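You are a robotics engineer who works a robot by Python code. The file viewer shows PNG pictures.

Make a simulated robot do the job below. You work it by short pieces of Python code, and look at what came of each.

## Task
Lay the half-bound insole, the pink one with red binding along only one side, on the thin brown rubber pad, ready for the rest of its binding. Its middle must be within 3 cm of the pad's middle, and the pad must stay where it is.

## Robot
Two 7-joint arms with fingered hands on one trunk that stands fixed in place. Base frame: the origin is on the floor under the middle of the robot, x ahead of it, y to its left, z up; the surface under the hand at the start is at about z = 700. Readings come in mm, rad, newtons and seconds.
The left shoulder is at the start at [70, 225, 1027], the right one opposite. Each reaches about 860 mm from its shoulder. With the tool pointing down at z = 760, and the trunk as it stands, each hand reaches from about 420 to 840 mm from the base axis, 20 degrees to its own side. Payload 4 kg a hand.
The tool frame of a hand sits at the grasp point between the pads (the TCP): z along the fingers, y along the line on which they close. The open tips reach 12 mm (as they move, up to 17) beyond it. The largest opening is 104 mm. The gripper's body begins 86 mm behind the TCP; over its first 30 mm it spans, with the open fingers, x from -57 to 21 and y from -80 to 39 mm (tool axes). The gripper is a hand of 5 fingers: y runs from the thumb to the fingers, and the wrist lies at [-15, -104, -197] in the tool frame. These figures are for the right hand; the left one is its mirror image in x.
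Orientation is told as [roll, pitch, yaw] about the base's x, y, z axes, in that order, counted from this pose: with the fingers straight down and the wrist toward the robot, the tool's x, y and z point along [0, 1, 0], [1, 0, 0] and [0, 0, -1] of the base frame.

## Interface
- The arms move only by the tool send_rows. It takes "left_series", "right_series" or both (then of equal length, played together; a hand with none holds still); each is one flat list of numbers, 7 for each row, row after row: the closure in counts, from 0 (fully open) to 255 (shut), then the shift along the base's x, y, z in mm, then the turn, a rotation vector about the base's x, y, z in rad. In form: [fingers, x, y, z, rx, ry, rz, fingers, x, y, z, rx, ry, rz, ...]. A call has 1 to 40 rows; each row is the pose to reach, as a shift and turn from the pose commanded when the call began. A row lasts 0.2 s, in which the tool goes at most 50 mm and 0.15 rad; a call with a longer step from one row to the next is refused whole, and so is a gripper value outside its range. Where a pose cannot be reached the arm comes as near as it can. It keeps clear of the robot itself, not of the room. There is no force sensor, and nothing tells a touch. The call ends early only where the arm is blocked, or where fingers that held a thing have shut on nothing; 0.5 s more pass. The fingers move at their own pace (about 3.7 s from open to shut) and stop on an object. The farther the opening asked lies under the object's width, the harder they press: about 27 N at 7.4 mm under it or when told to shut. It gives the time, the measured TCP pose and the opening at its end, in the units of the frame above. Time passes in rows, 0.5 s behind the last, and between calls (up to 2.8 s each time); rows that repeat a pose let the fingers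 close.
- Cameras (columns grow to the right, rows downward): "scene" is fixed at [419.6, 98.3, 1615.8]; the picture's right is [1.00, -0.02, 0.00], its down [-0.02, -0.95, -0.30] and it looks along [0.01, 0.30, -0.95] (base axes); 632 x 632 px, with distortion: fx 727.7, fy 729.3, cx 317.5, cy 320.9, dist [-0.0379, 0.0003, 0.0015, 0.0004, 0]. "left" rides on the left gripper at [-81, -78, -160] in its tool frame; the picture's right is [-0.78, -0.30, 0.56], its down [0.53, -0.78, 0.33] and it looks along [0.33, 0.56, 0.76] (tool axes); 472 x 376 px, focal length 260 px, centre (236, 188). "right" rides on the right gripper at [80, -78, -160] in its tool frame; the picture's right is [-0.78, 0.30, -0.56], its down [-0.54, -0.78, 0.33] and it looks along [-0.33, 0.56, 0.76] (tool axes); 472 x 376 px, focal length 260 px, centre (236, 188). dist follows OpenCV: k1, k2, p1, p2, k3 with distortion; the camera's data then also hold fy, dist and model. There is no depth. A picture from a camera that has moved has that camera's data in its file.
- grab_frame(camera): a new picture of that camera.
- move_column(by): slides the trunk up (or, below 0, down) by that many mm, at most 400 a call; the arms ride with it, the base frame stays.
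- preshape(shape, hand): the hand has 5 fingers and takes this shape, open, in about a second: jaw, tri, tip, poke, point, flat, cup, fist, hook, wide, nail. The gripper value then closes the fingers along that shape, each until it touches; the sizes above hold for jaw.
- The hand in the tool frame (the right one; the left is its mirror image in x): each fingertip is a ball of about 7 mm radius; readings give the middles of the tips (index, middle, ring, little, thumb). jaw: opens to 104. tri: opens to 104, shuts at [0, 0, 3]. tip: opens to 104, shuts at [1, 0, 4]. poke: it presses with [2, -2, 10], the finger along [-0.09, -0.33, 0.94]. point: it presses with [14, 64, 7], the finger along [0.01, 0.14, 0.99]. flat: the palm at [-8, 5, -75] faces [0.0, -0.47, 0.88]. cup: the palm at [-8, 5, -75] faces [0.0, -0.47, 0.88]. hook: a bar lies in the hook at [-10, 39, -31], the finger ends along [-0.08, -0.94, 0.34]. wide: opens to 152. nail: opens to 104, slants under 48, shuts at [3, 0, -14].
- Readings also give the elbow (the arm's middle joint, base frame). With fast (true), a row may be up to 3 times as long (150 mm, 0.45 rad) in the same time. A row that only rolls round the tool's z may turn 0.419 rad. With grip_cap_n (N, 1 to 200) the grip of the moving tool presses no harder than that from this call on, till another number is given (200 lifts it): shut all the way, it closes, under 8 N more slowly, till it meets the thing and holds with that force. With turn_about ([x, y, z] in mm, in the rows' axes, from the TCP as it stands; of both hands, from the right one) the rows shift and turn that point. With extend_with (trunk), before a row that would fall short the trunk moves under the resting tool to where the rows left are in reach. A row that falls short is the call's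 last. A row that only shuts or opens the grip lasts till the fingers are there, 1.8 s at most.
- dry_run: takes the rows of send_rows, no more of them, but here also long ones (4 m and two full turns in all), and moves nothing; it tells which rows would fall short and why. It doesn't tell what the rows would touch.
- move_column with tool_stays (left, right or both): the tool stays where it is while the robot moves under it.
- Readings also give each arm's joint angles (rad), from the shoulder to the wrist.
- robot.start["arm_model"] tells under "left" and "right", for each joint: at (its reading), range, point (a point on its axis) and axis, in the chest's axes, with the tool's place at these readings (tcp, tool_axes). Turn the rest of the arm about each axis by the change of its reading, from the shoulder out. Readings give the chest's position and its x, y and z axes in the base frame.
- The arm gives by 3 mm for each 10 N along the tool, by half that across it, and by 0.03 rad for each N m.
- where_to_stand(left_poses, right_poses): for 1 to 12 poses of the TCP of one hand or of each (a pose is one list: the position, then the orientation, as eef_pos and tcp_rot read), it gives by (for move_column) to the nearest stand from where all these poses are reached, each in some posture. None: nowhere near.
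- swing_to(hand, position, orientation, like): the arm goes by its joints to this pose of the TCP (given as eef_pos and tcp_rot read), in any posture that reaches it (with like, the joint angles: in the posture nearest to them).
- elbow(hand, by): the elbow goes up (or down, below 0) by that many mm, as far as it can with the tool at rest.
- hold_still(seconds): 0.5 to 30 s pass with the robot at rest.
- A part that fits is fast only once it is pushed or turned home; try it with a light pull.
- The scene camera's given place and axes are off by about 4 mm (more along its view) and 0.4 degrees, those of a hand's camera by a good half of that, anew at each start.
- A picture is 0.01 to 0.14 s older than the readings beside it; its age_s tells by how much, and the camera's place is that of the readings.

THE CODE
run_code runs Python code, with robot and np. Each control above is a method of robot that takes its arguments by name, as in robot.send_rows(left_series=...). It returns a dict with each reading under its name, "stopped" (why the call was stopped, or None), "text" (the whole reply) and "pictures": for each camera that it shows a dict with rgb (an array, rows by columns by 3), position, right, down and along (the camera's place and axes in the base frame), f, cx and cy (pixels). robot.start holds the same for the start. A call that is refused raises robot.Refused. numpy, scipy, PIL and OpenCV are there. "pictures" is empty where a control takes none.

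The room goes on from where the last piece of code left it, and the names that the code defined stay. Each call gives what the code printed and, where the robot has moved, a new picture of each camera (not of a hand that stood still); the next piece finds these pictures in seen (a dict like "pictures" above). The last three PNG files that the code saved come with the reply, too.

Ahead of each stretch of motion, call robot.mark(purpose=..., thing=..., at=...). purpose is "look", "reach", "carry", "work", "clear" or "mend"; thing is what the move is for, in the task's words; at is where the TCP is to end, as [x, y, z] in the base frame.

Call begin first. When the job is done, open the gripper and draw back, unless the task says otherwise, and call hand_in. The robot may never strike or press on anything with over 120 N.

Request:
begin()

```text
The code runs in /workdir/runs/start0.
time: 0.0
left_eef_pos: [317.4, 467.3, 902.5]
left_tcp_rot: [0.001, -0.001, 0.001]
left_opening: 103.6
left_shape: jaw
left_fingertips: [[-6.2, 58.0, 3.5], [10.0, 59.0, 4.6], [27.0, 60.6, -0.1], [43.1, 56.8, -19.2], [0.3, -59.3, 2.4]]
left_joint angles: [-0.351, 0.956, 1.15, 2.285, 1.367, -1.826, 0.143]
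left_elbow: [16.7, 506.4, 860.3]
right_eef_pos: [617.1, 36.5, 935.7]
right_tcp_rot: [0.0, 0.0, -0.001]
right_opening: 103.6
right_shape: jaw
right_fingertips: [[5.7, 57.9, 3.3], [-11.0, 58.4, 4.1], [-28.8, 58.8, -0.3], [-42.6, 56.6, -18.7], [-0.6, -58.9, 1.8]]
right_joint angles: [1.876, 0.171, -1.67, 1.389, -1.878, 1.361, -1.873]
right_elbow: [385.5, -261.7, 1123.7]
trunk travel left (down, up): [-522.0, 418.0]
chest position: [-0.6, 0.9, 1026.5]
chest axes: [[1.0, 0.0004, -0.0001], [-0.0004, 1.0, -0.0002], [0.0001, 0.0002, 1.0]]
at 0 s; pictures: scene, right, left
```

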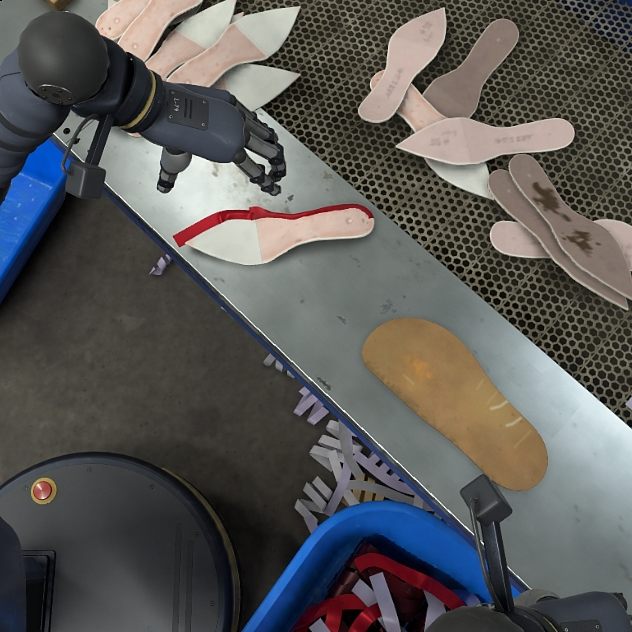

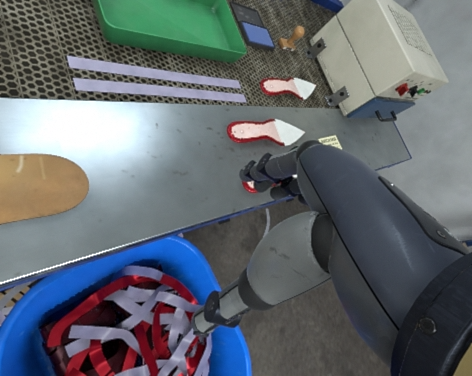

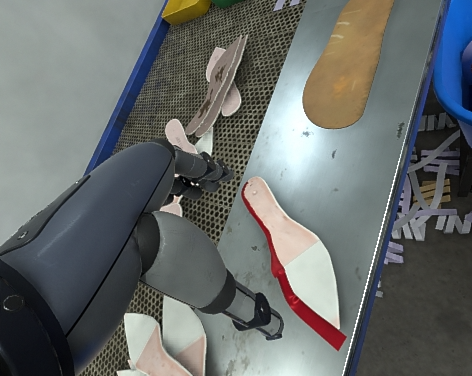

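```python
import cv2, json
from PIL import Image
S=robot.start
print(S.keys())
for k,p in S['pictures'].items():
    print(k,{a:b for a,b in p.items() if a!='rgb'})
print(S['arm_model'])
def crop(p,box,sc,name):
    im=Image.fromarray(p['rgb']).crop(box)
    im=im.resize((im.width*sc,im.height*sc),Image.BICUBIC); im.save(name)
crop(S['pictures']['scene'],(150,160,400,300),5,'a.png')
crop(S['pictures']['left'],(210,160,380,370),5,'b.png')
crop(S['pictures']['scene'],(340,290,580,510),4,'c.png')
```

```text
dict_keys(['stopped', 'text', 'time', 'left_eef_pos', 'left_tcp_rot', 'left_opening', 'left_shape', 'left_fingertips', 'left_joint angles', 'left_elbow', 'right_eef_pos', 'right_tcp_rot', 'right_opening', 'right_shape', 'right_fingertips', 'right_joint angles', 'right_elbow', 'trunk travel left (down, up)', 'chest position', 'chest axes', 'pictures', 'arm_model'])
scene {'position': array([ 419.6,   98.3, 1615.8]), 'right': array([ 0.9998, -0.0215,  0.    ]), 'down': array([-0.0205, -0.9533, -0.3014]), 'along': array([ 0.0065,  0.3014, -0.9535]), 'f': 727.7, 'cx': 317.5, 'cy': 320.9, 'fy': 729.3, 'dist': array([-0.0379,  0.0003,  0.0015,  0.0004,  0.    ]), 'model': 'radial', 'age_s': 0.022}
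right {'position': array([ 537.9,  116.8, 1092.9]), 'right': array([ 0.2964, -0.7768,  0.5556]), 'down': array([-0.7769, -0.5345, -0.3328]), 'along': array([ 0.5555, -0.333 , -0.762 ]), 'f': 260.5, 'cx': 236.0, 'cy': 188.0, 'age_s': 0.019}
left {'position': array([ 239.1,  387.2, 1061.1]), 'right': array([-0.2956, -0.776 , -0.5572]), 'down': array([-0.7775,  0.5343, -0.3317]), 'along': array([ 0.5552,  0.3351, -0.7612]), 'f': 260.5, 'cx': 236.0, 'cy': 188.0, 'age_s': 0.016}
{'left': {'at': [-0.35168, 0.95696, 1.15035, 2.28411, 1.36677, -1.82492, 0.14242], 'range': [[-1.15192, 2.96706], [-0.40143, 2.56563], [-2.56563, 2.56563], [0.03491, 2.51327], [-2.86234, 2.86234], [-2.00713, 2.00713], [-3.00197, 3.00197]], 'point': [[69.9, 154.8, 0.1], [69.9, 224.8, 0.1], [50.2, 305.7, -53.4], [17.2, 505.1, -167.1], [83.5, 510.7, -90.8], [212.9, 481.8, 73.0], [246.0, 481.8, 29.1]], 'axis': [[0.0, -1.0, -0.0002], [0.9388, 0.0001, -0.3443], [0.1983, -0.8176, 0.5406], [0.7422, -0.235, -0.6277], [-0.6139, 0.1374, -0.7773], [-0.1129, -0.9899, -0.0857], [-0.6018, -0.0005, 0.7987]], 'slides': [False, False, False, False, False, False, False], 'tcp': [317.3, 466.9, -124.2], 'tool_axes': [[-0.0004, 1.0, 0.0003], [1.0, 0.0004, 0.0], [0.0, 0.0003, -1.0]]}, 'right': {'at': [1.87693, 0.17122, -1.67063, 1.38998, -1.87797, 1.36223, -1.87361], 'range': [[-1.15192, 2.96706], [-0.40143, 2.56563], [-2.56563, 2.56563], [0.03491, 2.51327], [-2.86234, 2.86234], [-2.00713, 2.00713], [-3.00197, 3.00197]], 'point': [[69.9, -155.2, 0.0], [69.9, -225.2, 0.0], [162.9, -242.1, 29.4], [383.7, -261.8, 97.2], [437.0, -176.1, 104.2], [512.4, 20.8, 106.4], [545.5, 20.8, 62.4]], 'axis': [[0.0, -1.0, -0.0002], [0.3014, 0.0002, -0.9535], [0.9396, -0.1704, 0.297], [-0.2837, 0.098, 0.9539], [0.3575, 0.9339, 0.0103], [-0.7623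, 0.2981, -0.5744], [0.6019, 0.0002, -0.7986]], 'slides': [False, False, False, False, False, False, False], 'tcp': [616.8, 35.8, -90.9], 'tool_axes': [[-0.0001, 1.0, 0.0001], [1.0, 0.0001, 0.0001], [0.0001, 0.0001, -1.0]]}}
at 0 s; pictures: a.png, b.png, c.png
```

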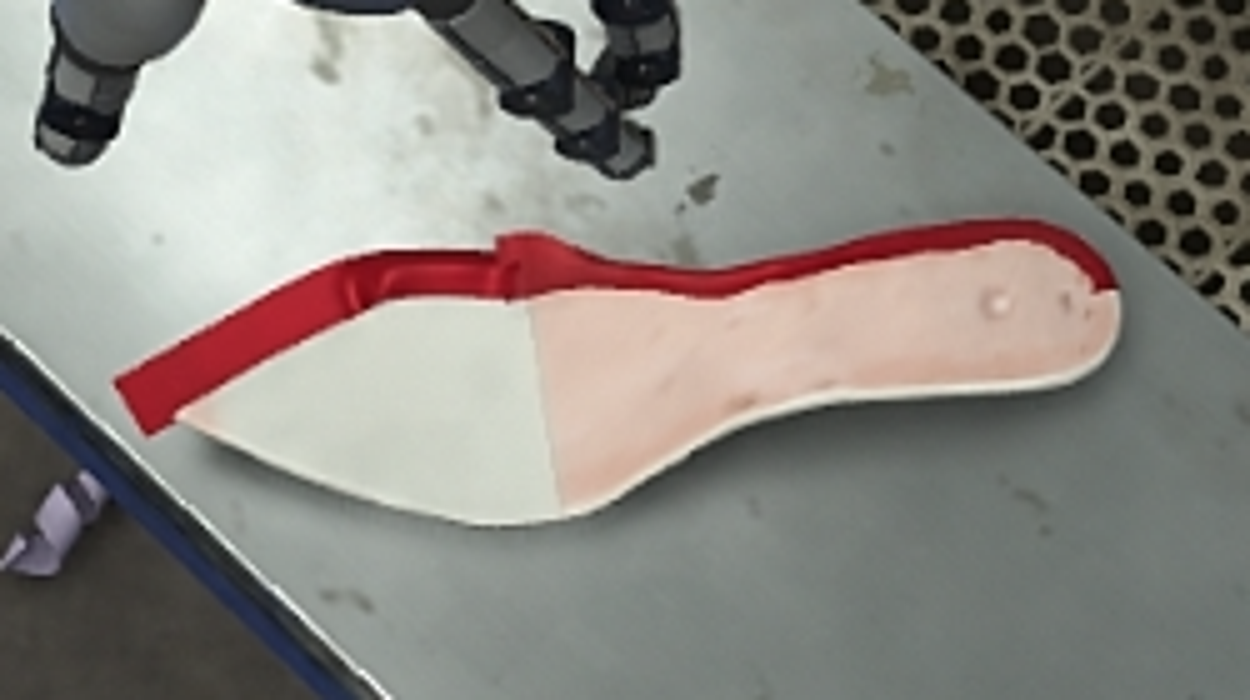

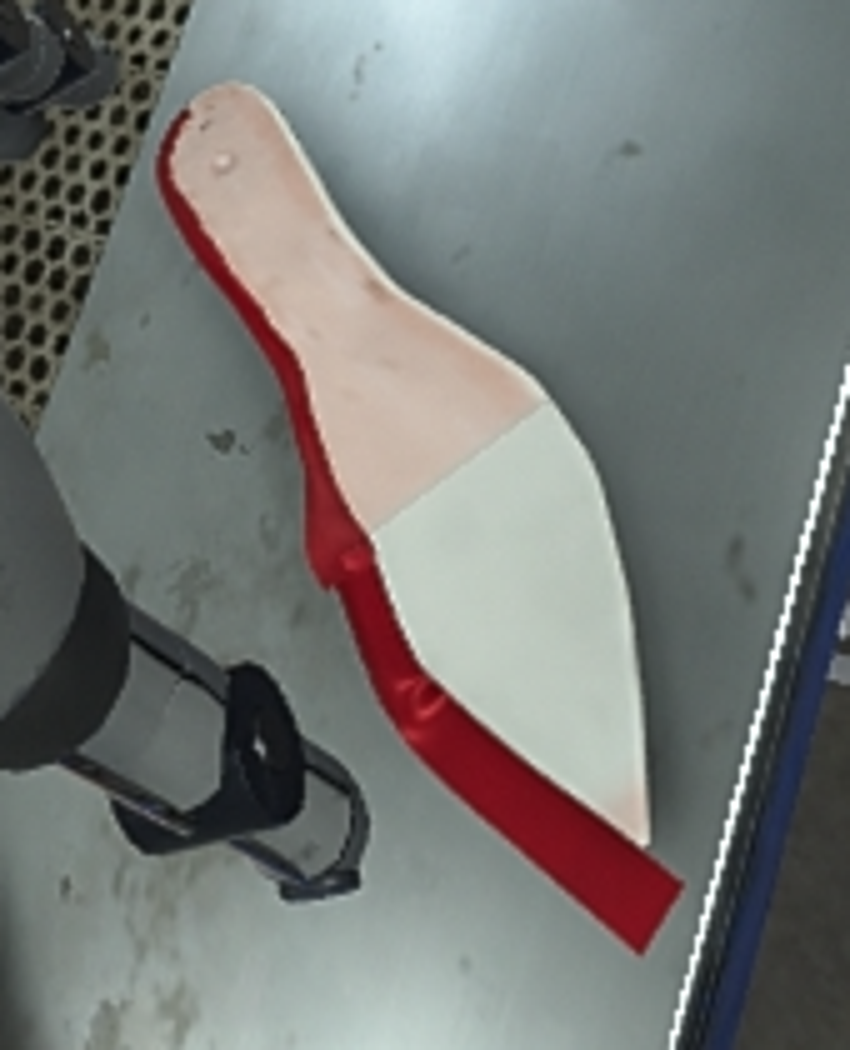

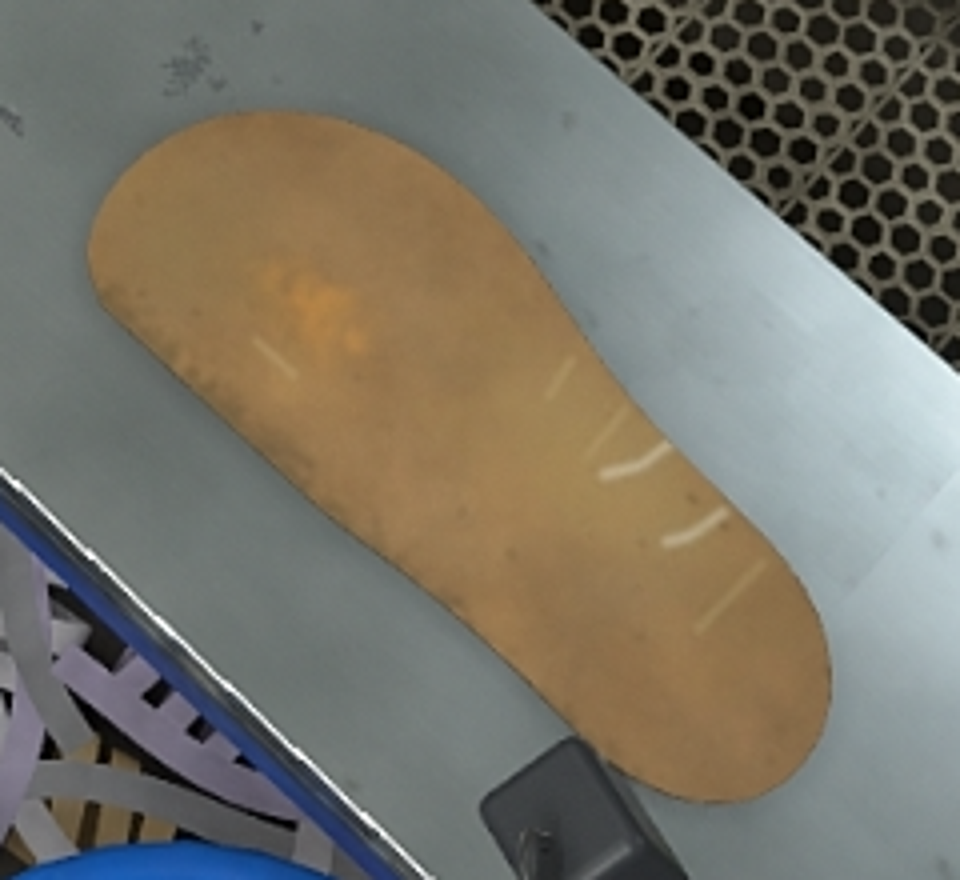

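```python
def ray(p,u,v):
    if 'dist' in p and p['dist'] is not None:
        K=np.array([[p['f'],0,p['cx']],[0,p.get('fy',p['f']),p['cy']],[0,0,1]])
        x,y=cv2.undistortPoints(np.array([[[u,v]]],float),K,np.array(p['dist']))[0,0]
    else:
        x,y=(u-p['cx'])/p['f'],(v-p['cy'])/p['f']
    d=p['right']*x+p['down']*y+p['along']
    return np.array(p['position'],float),d/np.linalg.norm(d)
def onz(p,u,v,z):
    o,d=ray(p,u,v); return o+d*(z-o[2])/d[2]
def tri(*obs):
    A=np.zeros((3,3));b=np.zeros(3);R=[]
    for p,u,v in obs:
        o,d=ray(p,u,v);M=np.eye(3)-np.outer(d,d);A+=M;b+=M@o;R.append((M,o))
    X=np.linalg.solve(A,b)
    return X.round(1),[round(float(np.linalg.norm(M@(X-o))),1) for M,o in R]
def proj(p,X):
    X=np.atleast_2d(X)-p['position']
    x=X@p['right']/(X@p['along']);y=X@p['down']/(X@p['along'])
    if 'dist' in p:
        k1,k2,p1,p2,k3=p['dist'];r2=x*x+y*y;c=1+k1*r2+k2*r2*r2
        x,y=x*c+2*p1*x*y+p2*(r2+2*x*x),y*c+p1*(r2+2*y*y)+2*p2*x*y
    return np.c_[p['cx']+p['f']*x,p['cy']+p.get('fy',p['f'])*y]
sc=S['pictures']['scene'];lf=S['pictures']['left'];rt=S['pictures']['right']
A=lambda u,v:(sc,150+(u+.5)/5-.5,160+(v+.5)/5-.5)
B=lambda u,v:(lf,210+(u+.5)/5-.5,160+(v+.5)/5-.5)
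for n,a,b in [('tip',(176,415),(647,845)),('rib1',(114,383),(641,955)),('rib2',(148,436),(684,884)),('line free',(562,512),(548,402)),('line bound',(529,305),(373,530)),('rivet',(997,303),(222,162)),('bind end',(1115,290),(190,108)),('dot',(1066,301),(207,124)),('stain',(704,187),(222,440)),('stain2',(886,76),(95,348)),('stain3',(345,600),(738,565)),('stain4',(1026,494),(360,68)),('fold',(498,238),(326,588))]:
    print(n,tri(A(*a),B(*b)))
crop(lf,(280,0,472,200),5,'b.png')
crop(rt,(0,90,200,290),5,'c.png')
crop(rt,(200,60,350,220),6,'a.png')
```

```text
tip (array([249. , 482. , 735.4]), [7.4, 7.4])
rib1 (array([230.7, 495.6, 727.4]), [7.0, 7.0])
rib2 (array([240.2, 479.7, 728.8]), [7.1, 7.1])
line free (array([349.8, 461.4, 710.8]), [7.5, 7.5])
line bound (array([341.7, 524.9, 703.9]), [7.5, 7.5])
rivet (array([470.6, 520.8, 709.3]), [6.7, 6.7])
bind end (array([503.9, 528. , 699.7]), [7.2, 7.2])
dot (array([489.7, 522.1, 705.8]), [7.1, 7.1])
stain (array([391. , 564.7, 693.8]), [7.4, 7.4])
stain2 (array([443.7, 598.6, 694.1]), [7.2, 7.2])
stain3 (array([293.1, 436.3, 720.1]), [6.0, 6.0])
stain4 (array([475.6, 465.9, 704.8]), [7.4, 7.4])
fold (array([333.3, 546.3, 701.7]), [7.5, 7.5])
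at 0 s; pictures: b.png, c.png, a.png
```

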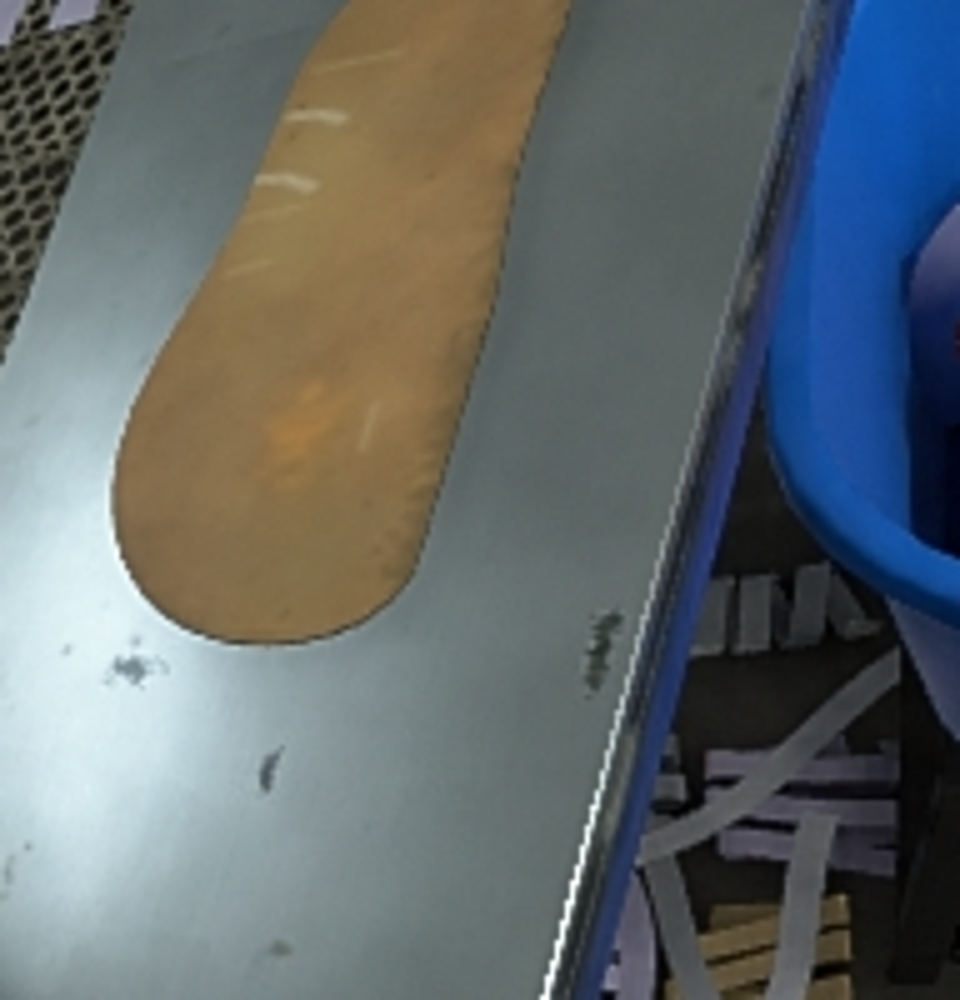

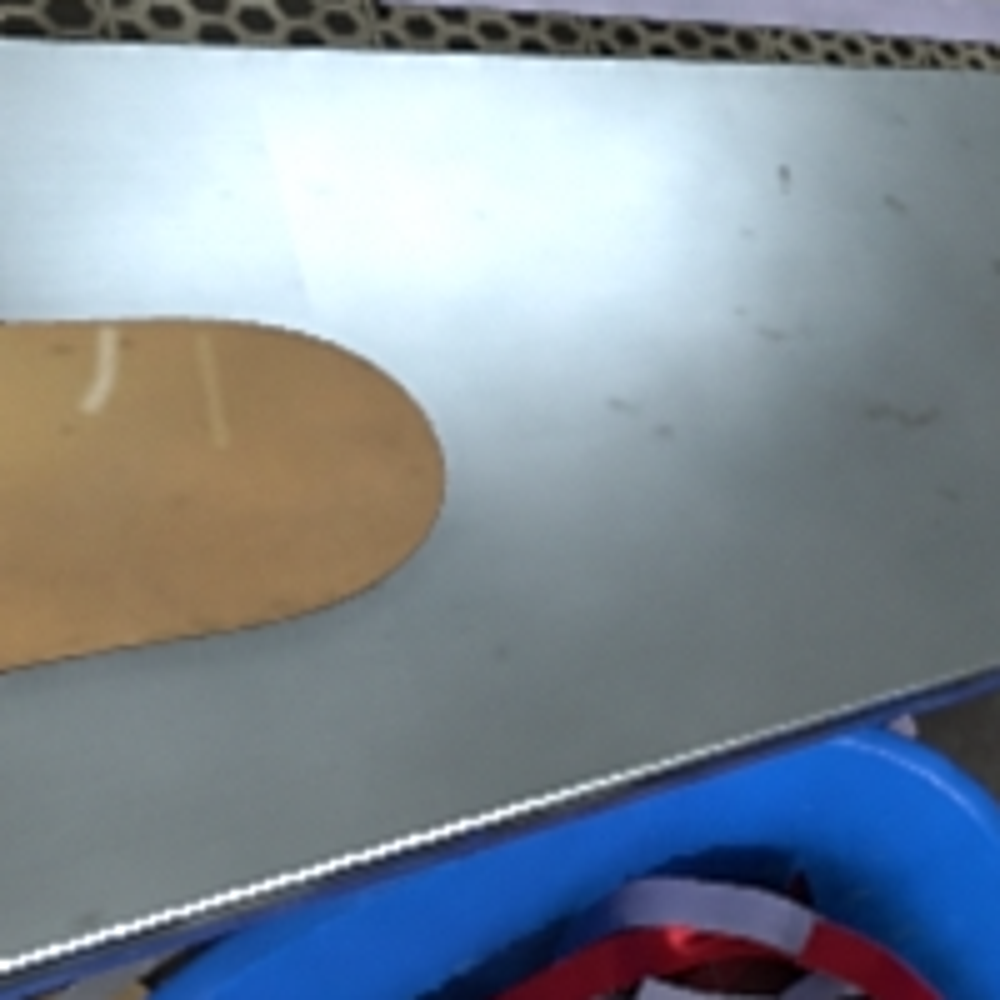

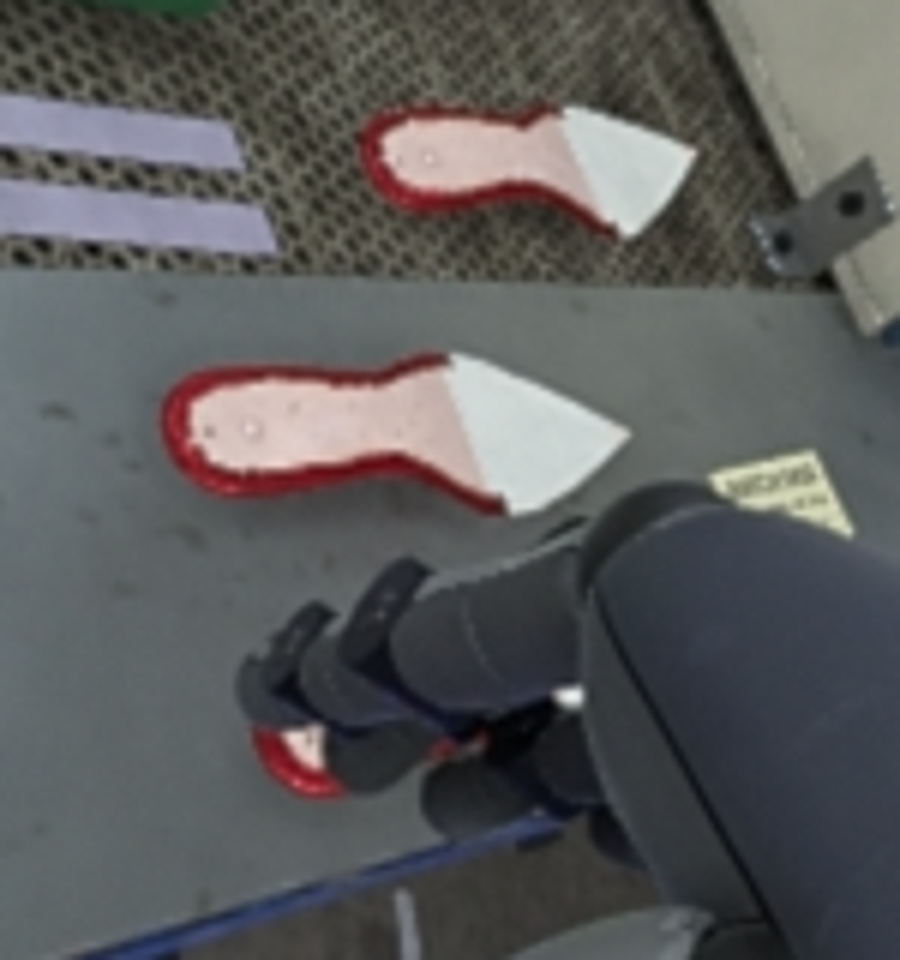

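```python
def rect(p,z,x0,x1,y0,y1,s=2):
    xs=np.arange(x0,x1,1/s);ys=np.arange(y1,y0,-1/s)
    X,Y=np.meshgrid(xs,ys)
    uv=proj(p,np.c_[X.ravel(),Y.ravel(),np.full(X.size,z)]).astype(np.float32)
    return cv2.remap(p['rgb'],uv[:,0].reshape(X.shape),uv[:,1].reshape(X.shape),cv2.INTER_CUBIC)
Image.fromarray(rect(sc,700,180,780,100,680)).save('a.png')
Image.fromarray(rect(lf,700,180,780,100,680)).save('b.png')
Image.fromarray(rect(rt,700,180,780,100,680)).save('c.png')
```

```text
at 0 s; pictures: a.png, b.png, c.png
```

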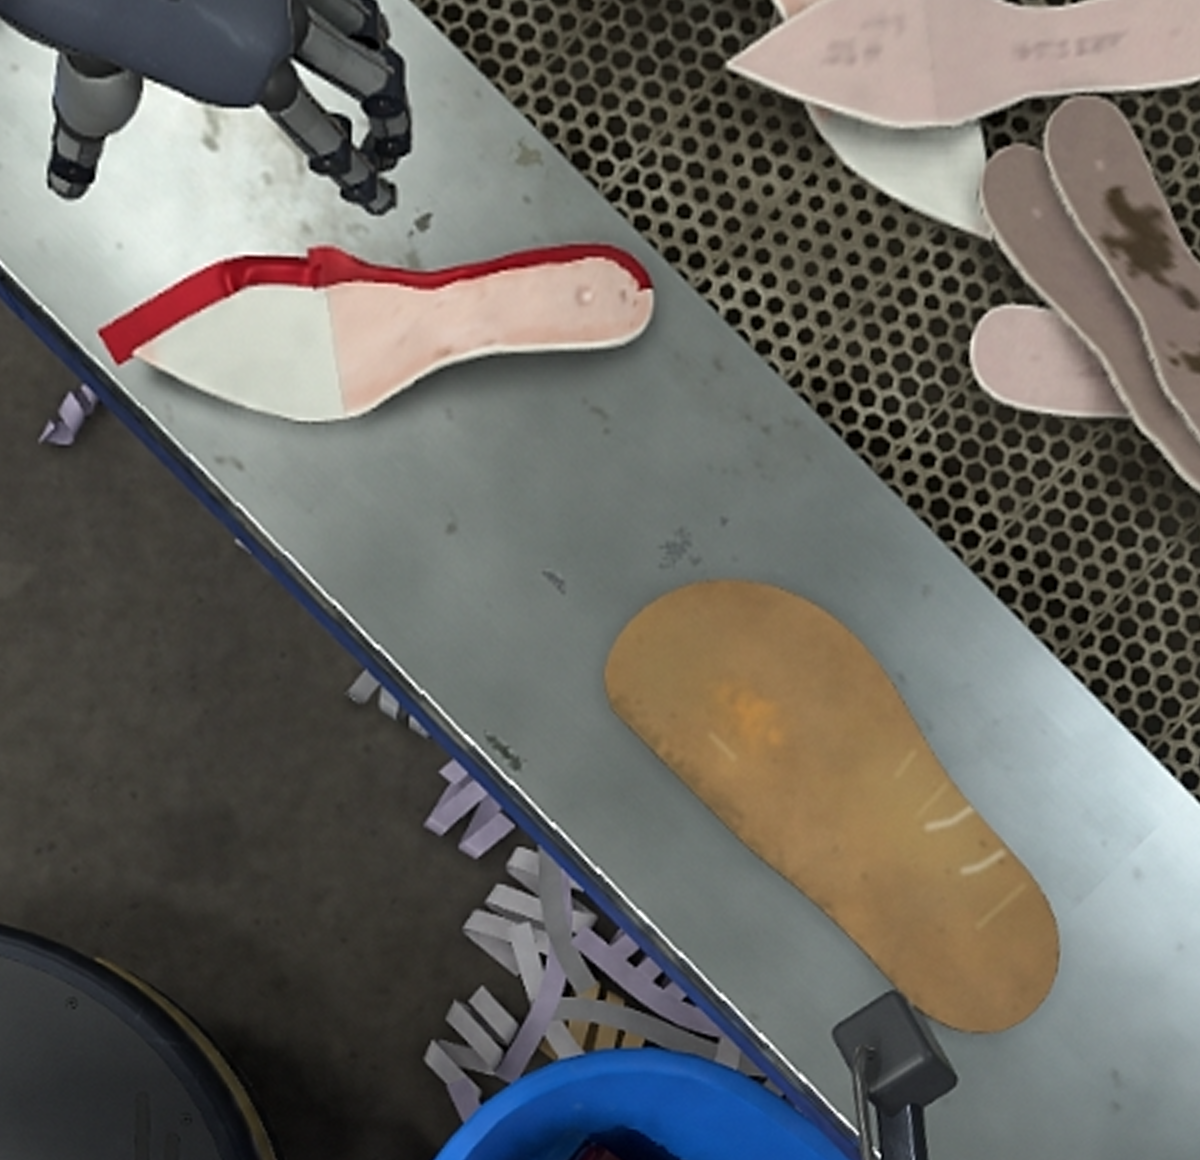

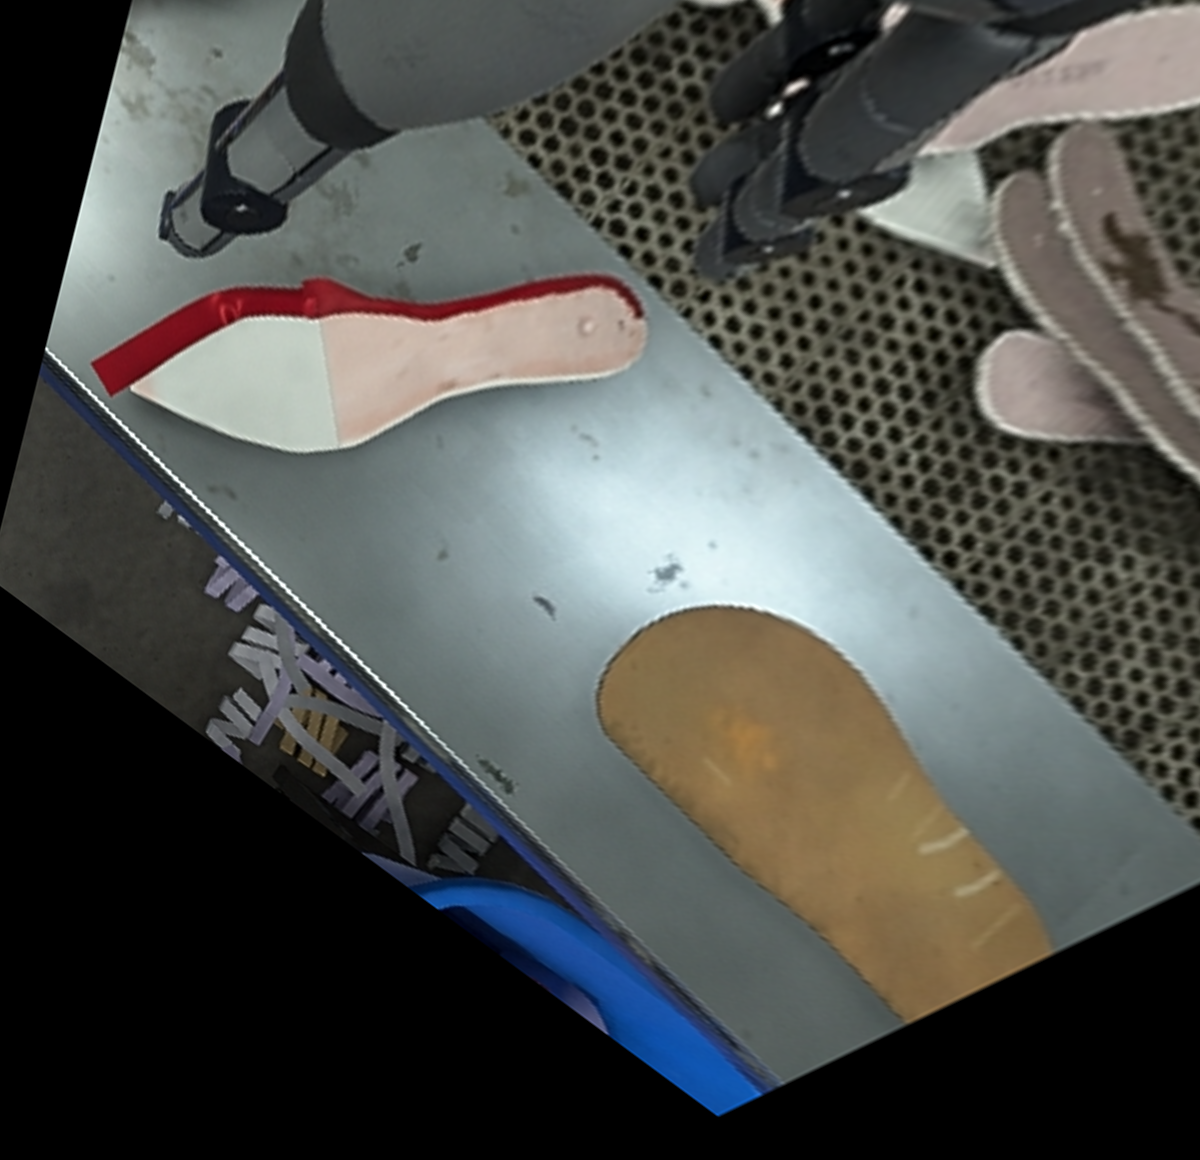

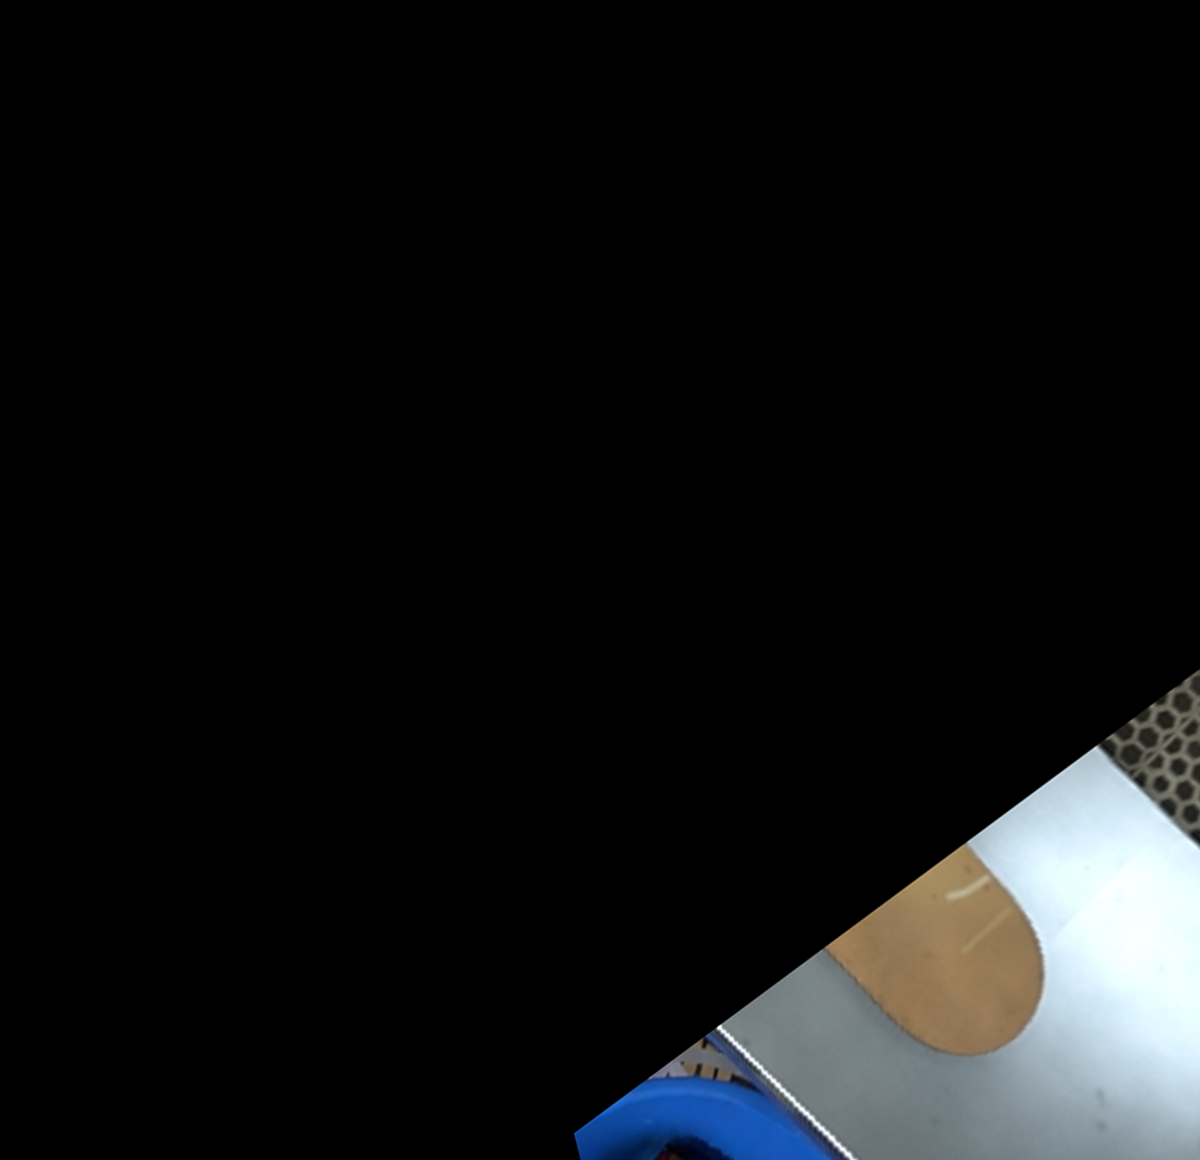

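```python
from scipy.optimize import least_squares
from scipy.spatial.transform import Rotation as Rot
def avg(cam,n=6):
    ps=[robot.grab_frame(camera=cam)['pictures'][cam] for i in range(n)]
    p=dict(ps[0]);p['rgb']=np.mean([q['rgb'] for q in ps],0).round().astype(np.uint8);return p
sc0=avg('scene');lf0=avg('left');rt0=avg('right')
print(lf0['position'],lf0['along'])
ra,rb,rc=[rect(p,700,180,780,100,680) for p in (sc0,lf0,rt0)]
def hp(im):
    g=cv2.cvtColor(im,cv2.COLOR_RGB2GRAY).astype(np.float32)
    return cv2.GaussianBlur(g,(0,0),1.5)/cv2.GaussianBlur(g+1,(0,0),10)
def match(ia,ib,a,b,h=18,s=8):
    T=ia[a[1]-h:a[1]+h+1,a[0]-h:a[0]+h+1];W=ib[b[1]-h-s:b[1]+h+s+1,b[0]-h-s:b[0]+h+s+1]
    r=cv2.matchTemplate(W,T,cv2.TM_CCOEFF_NORMED);j,i=np.unravel_index(r.argmax(),r.shape)
    dx=dy=0
    if 0<i<2*s and 0<j<2*s:
        dx=.5*(r[j,i-1]-r[j,i+1])/(r[j,i-1]-2*r[j,i]+r[j,i+1]);dy=.5*(r[j-1,i]-r[j+1,i])/(r[j-1,i]-2*r[j,i]+r[j+1,i])
    return np.array([b[0]+i-s+dx,b[1]+j-s+dy]),r.max()
ha,hb,hc=hp(ra),hp(rb),hp(rc)
W=lambda q:np.array([180+q[0]/2,680-q[1]/2,700])
bench=[]
for a in [(423,222),(526,153),(230,462),(452,526),(555,581),(677,548),(722,521),(503,750),(597,412)]:
    b,r=match(ha,hb,a,(a[0]-9,a[1]+27),h=15);print(a,(b-a).round(1),round(r,2))
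    if r>.6: bench.append({'s':proj(sc0,W(a))[0],'l':proj(lf0,W(b))[0]})
padp=[]
for a in [(722,746),(940,824),(975,866),(990,915),(905,765)]:
    b,r=match(ha,hb,a,(a[0]-6,a[1]+23),h=15);print(a,(b-a).round(1),round(r,2))
    d={'s':proj(sc0,W(a))[0],'l':proj(lf0,W(b))[0]}
    if a[1]>850:
        c,r2=match(ha,hc,a,(a[0]-14,a[1]+25),h=15);print('  r',(c-a).round(1),round(r2,2));d['r']=proj(rt0,W(c))[0]
    if r>.6: padp.append(d)
crop(sc0,(130,90,310,220),6,'a.png')
print(proj(sc0,[np.array(S['left_eef_pos'])+np.array([t[1],t[0],-t[2]]) for t in S['left_fingertips']]))
print(proj(lf0,[np.array(S['left_eef_pos'])+np.array([t[1],t[0],-t[2]]) for t in S['left_fingertips']]))
```

```text
[ 239.1  387.2 1061.1] [ 0.5552  0.3351 -0.7612]
(423, 222) [-11.   30.7] 0.98
(526, 153) [-11.3  30.8] 0.97
(230, 462) [-8.  29.2] 0.88
(452, 526) [-8.7 26.7] 0.98
(555, 581) [-9.1 24.9] 0.95
(677, 548) [-10.1  25.2] 0.82
(722, 521) [-11.3  23.9] 0.95
(503, 750) [-6.7 23.6] 0.96
(597, 412) [-10.6  26.7] 0.98
(722, 746) [-4.9 24.8] 0.99
(940, 824) [-5.5 22.2] 0.98
(975, 866) [-6.6 22. ] 0.98
  r [-15.2  25.7] 0.99
(990, 915) [-4.2 19.8] 0.97
  r [-13.7  24.3] 0.99
(905, 765) [-6.8 24. ] 0.96
[[269.85195993 202.51287631]
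 [270.81377125 189.63838131]
 [271.99306136 173.72898448]
 [267.42299524 151.87185119]
 [162.54036738 199.01096407]]
[[227.48702829 173.19607003]
 [213.89900772 182.9437211 ]
 [196.0289274  190.01039146]
 [168.22283329 196.22776068]
 [271.32449693 320.80040706]]
at 0 s; pictures: a.png
```

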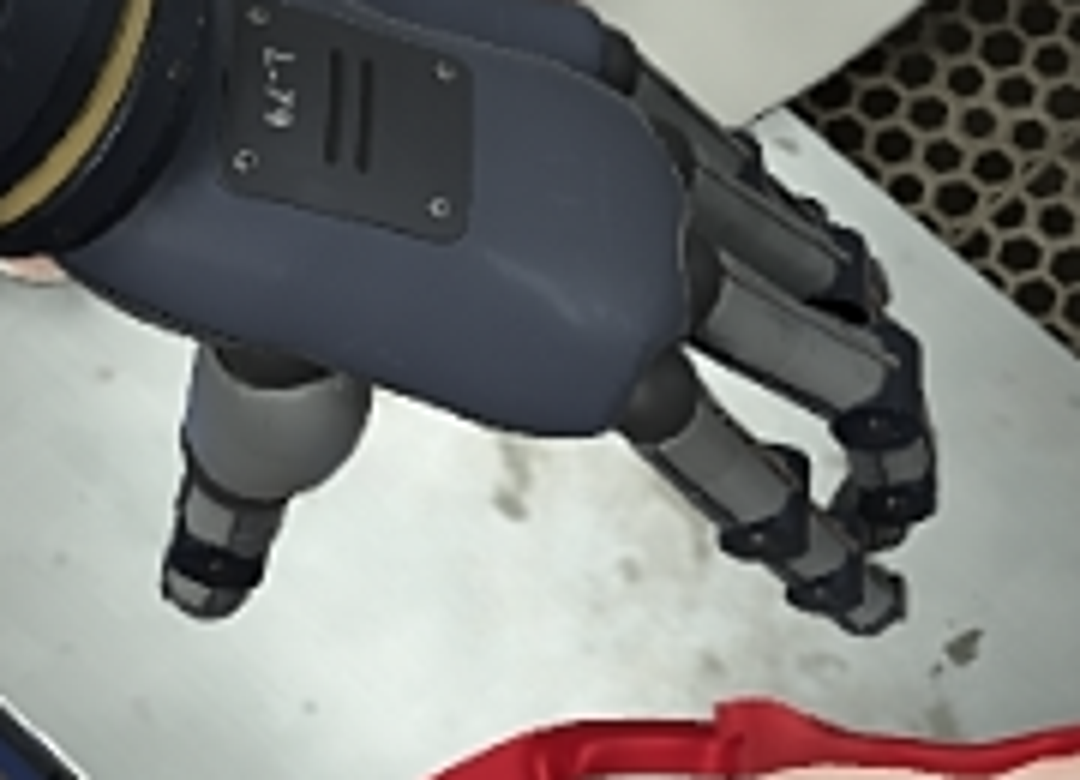

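```python
def adj(p,x):
    q=dict(p);R=Rot.from_rotvec(x[3:6]).as_matrix()
    q['position']=p['position']+x[:3]
    for k in('right','down','along'):q[k]=R@p[k]
    return q
tips=[np.array(S['left_eef_pos'])+np.array([t[1],t[0],-t[2]]) for t in S['left_fingertips']]
def res(x):
    c={'s':adj(sc0,x[:6]),'l':adj(lf0,x[6:12]),'r':adj(rt0,x[12:18])};z=x[18]
    r=[x[:3]/[5,5,8],x[3:6]/.008,x[6:9]/2.5,x[9:12]/.005,x[12:15]/2.5,x[15:18]/.005,[(z-700)/8]]
    for L,dz in((bench,0),(padp,2.5)):
        for d in L:
            P=onz(c['s'],*d['s'],z+dz)
            for k in 'lr':
                if k in d:r.append((proj(c[k],P)[0]-d[k])/.35)
    r.append((proj(c['s'],tips[0])[0]-[274.2,189.2])/2);r.append((proj(c['s'],tips[4])[0]-[164,186])/2)
    return np.concatenate(r)
o=least_squares(res,np.r_[np.zeros(18),700]);x=o.x
print(x.round(4),o.cost,np.sqrt(np.diag(np.linalg.inv(o.jac.T@o.jac))).round(4))
scA,lfA,rtA=adj(sc0,x[:6]),adj(lf0,x[6:12]),adj(rt0,x[12:18]);xcal=x
A=lambda u,v:(scA,150+(u+.5)/5-.5,160+(v+.5)/5-.5)
B=lambda u,v:(lfA,210+(u+.5)/5-.5,160+(v+.5)/5-.5)
for n,a,b in [('tip',(176,415),(647,845)),('rib1',(114,383),(641,955)),('rib2',(148,436),(684,884)),('line free',(562,512),(548,402)),('line bound',(529,305),(373,530)),('rivet',(997,303),(222,162)),('bind end',(1115,290),(190,108)),('dot',(1066,301),(207,124)),('smudge',(742,404),(378,290)),('stain',(704,187),(222,440)),('stain2',(886,76),(95,348)),('stain3',(345,600),(738,565)),('stain4',(1026,494),(360,68)),('fold',(498,238),(326,588))]:
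    print(n,tri(A(*a),B(*b)))
Image.fromarray(rect(scA,705,200,520,420,570,4)).save('a.png')
Image.fromarray(rect(lfA,705,200,520,420,570,4)).save('b.png')
```

```text
[ 4.035000e-01 -2.805200e+00 -6.275200e+00 -1.000000e-02  3.600000e-03
  6.100000e-03  2.120000e-02 -5.072000e-01 -7.067000e-01 -2.100000e-03
  0.000000e+00 -3.100000e-03  5.661000e-01  5.428000e-01  6.111000e-01
  1.500000e-03 -1.100000e-03 -8.000000e-04  7.000725e+02] 6.558649702487571 [3.5685e+00 3.5457e+00 4.2903e+00 4.0000e-03 4.1000e-03 3.7000e-03
 1.6155e+00 1.7816e+00 2.0913e+00 2.7000e-03 3.0000e-03 3.7000e-03
 2.0939e+00 2.0963e+00 2.3439e+00 4.4000e-03 4.4000e-03 4.8000e-03
 3.7985e+00]
tip (array([245.2, 481.2, 712.1]), [0.4, 0.4])
rib1 (array([225.5, 497.4, 698.3]), [0.1, 0.1])
rib2 (array([235.6, 480.4, 700.4]), [0.3, 0.3])
line free (array([348.1, 454.9, 703.4]), [0.5, 0.5])
line bound (array([338.9, 515.3, 704.4]), [0.1, 0.1])
rivet (array([465.8, 510.6, 711.7]), [0.1, 0.1])
bind end (array([498.5, 517.5, 702.5]), [0.5, 0.5])
dot (array([484.6, 511.9, 708.2]), [0.4, 0.4])
smudge (array([396.9, 481.1, 714. ]), [0.1, 0.1])
stain (array([386.5, 551.9, 700. ]), [0.3, 0.3])
stain2 (array([437.4, 583.8, 702.3]), [0.4, 0.4])
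stain3 (array([291.1, 432. , 703.1]), [0.6, 0.6])
stain4 (array([472.2, 457.6, 703.7]), [0.7, 0.7])
fold (array([330.3, 534.9, 705.5]), [0.2, 0.2])
at 0 s; pictures: a.png, b.png
```

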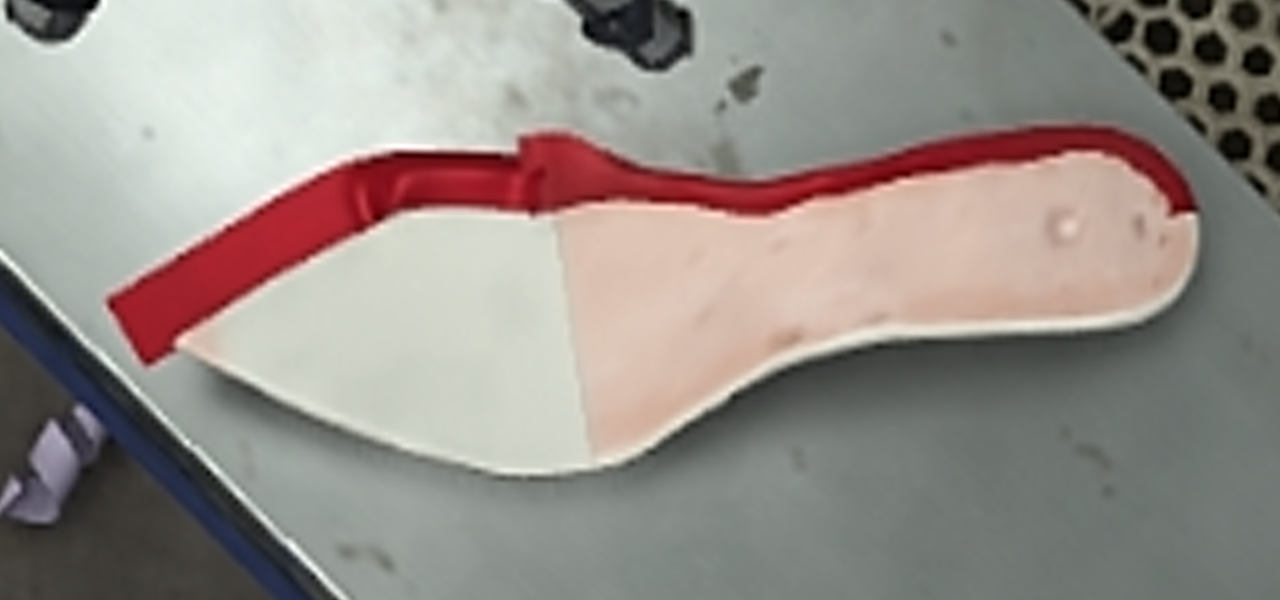

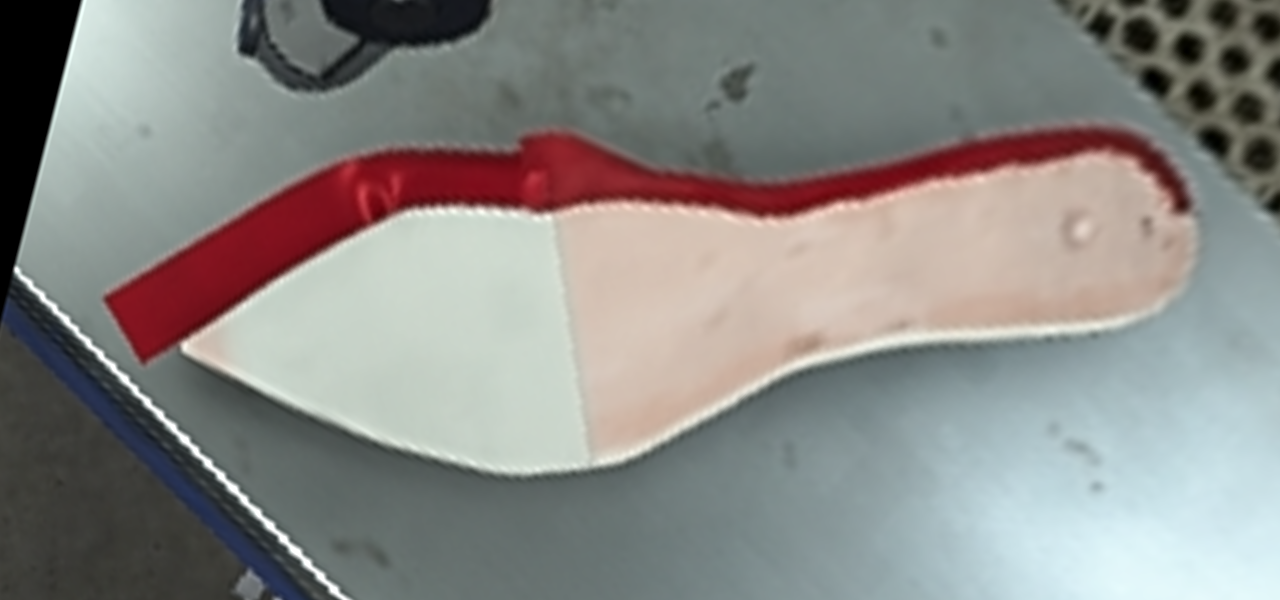

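```python
from scipy import ndimage as ndi
def shape(mask,x0,y1,s):
    j,i=np.nonzero(mask);P=np.c_[x0+i/s,y1-j/s];c=P.mean(0)
    w,v=np.linalg.eigh(np.cov(P.T));a=v[:,1]*np.sign(v[0,1]);n=np.array([-a[1],a[0]])
    u=(P-c)@a;t=(P-c)@n
    mid=c+a*(u.max()+u.min())/2+n*(t.max()+t.min())/2
    return dict(c=c.round(1),mid=mid.round(1),ang=round(np.degrees(np.arctan2(a[1],a[0])),1),L=round(np.ptp(u),1),Wd=round(np.ptp(t),1))
def comp(m,seed):
    m=ndi.binary_opening(m,iterations=2);l,_=ndi.label(m);return ndi.binary_fill_holes(l==l[seed[1],seed[0]])
im=rect(scA,702,180,780,100,680).astype(int)
padm=comp((im[...,0]-im[...,2]>25),(800,830));pad=shape(padm,180,680,2);print('pad',pad)
poly=np.array([(178,345),(290,272),(400,210),(480,206),(555,205),(640,188),(700,182),(760,181),(850,165),(950,140),(1050,126),(1120,130),(1170,160),(1197,215),(1190,275),(1140,320),(1050,332),(950,336),(880,342),(800,362),(720,408),(620,462),(520,478),(430,462),(300,412)],np.int32)
m=np.zeros((600,1280),np.uint8);cv2.fillPoly(m,[poly],1);ins=shape(m,200,570,4);print('insole',ins)
inspoly=np.c_[200+poly[:,0]/4,570-poly[:,1]/4]
def ease(n):
    t=np.arange(1,n+1)/n;return t*t*(3-2*t)
p0=np.array(S['left_eef_pos']);pre=np.array([407,503.5,775]);yaw=np.radians(98)
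rows=[]
for e in ease(18):
    rows+= [float(95*e),*((pre-p0)*e),0,0,float(yaw*e)]
print(robot.dry_run(left_series=rows)['text'])
print(robot.where_to_stand(left_poses=[[407,503,775,0,0,yaw],[407,503,718,0,0,yaw],[615,235,720,0,0,np.radians(47)],[615,235,830,0,0,np.radians(47)]])['text'])
r2=rows+[95,*(np.array([407,503.5,718])-p0),0,0,yaw, 95,*(np.array([407,503.5,770])-p0),0,0,yaw, 95,*(np.array([615,235,770])-p0),0,0,.82, 95,*(np.array([615,235,720])-p0),0,0,.82]
print(robot.dry_run(left_series=r2)['text'])
```

```text
pad {'c': array([592.2, 270.9]), 'mid': array([599.3, 268.7]), 'ang': np.float64(-46.3), 'L': np.float64(277.5), 'Wd': np.float64(112.3)}
insole {'c': array([374.8, 496.7]), 'mid': array([373. , 493.9]), 'ang': np.float64(9.9), 'L': np.float64(256.6), 'Wd': np.float64(71.6)}
every row is in reach
left fingertips at the last pose, as now bent (base frame): [[405.0, 562.0, 772.0], [388.0, 560.0, 771.0], [371.0, 559.0, 775.0], [357.0, 554.0, 794.0], [415.0, 445.0, 773.0]]
by: 0.0
left hand would fall short: row 21, 22 (row 21: joint 1, 2 at its end (1 is at the shoulder); short by 44.0 mm and 0.122 rad; another posture of the arm reaches the last pose; with extend_with the robot looks for a place from which the rows are in reach)
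left fingertips at the last pose, as now bent (base frame): [[659.0, 273.0, 717.0], [647.0, 285.0, 716.0], [636.0, 298.0, 720.0], [622.0, 306.0, 739.0], [575.0, 192.0, 718.0]]
at 0 s; pictures: scene
```

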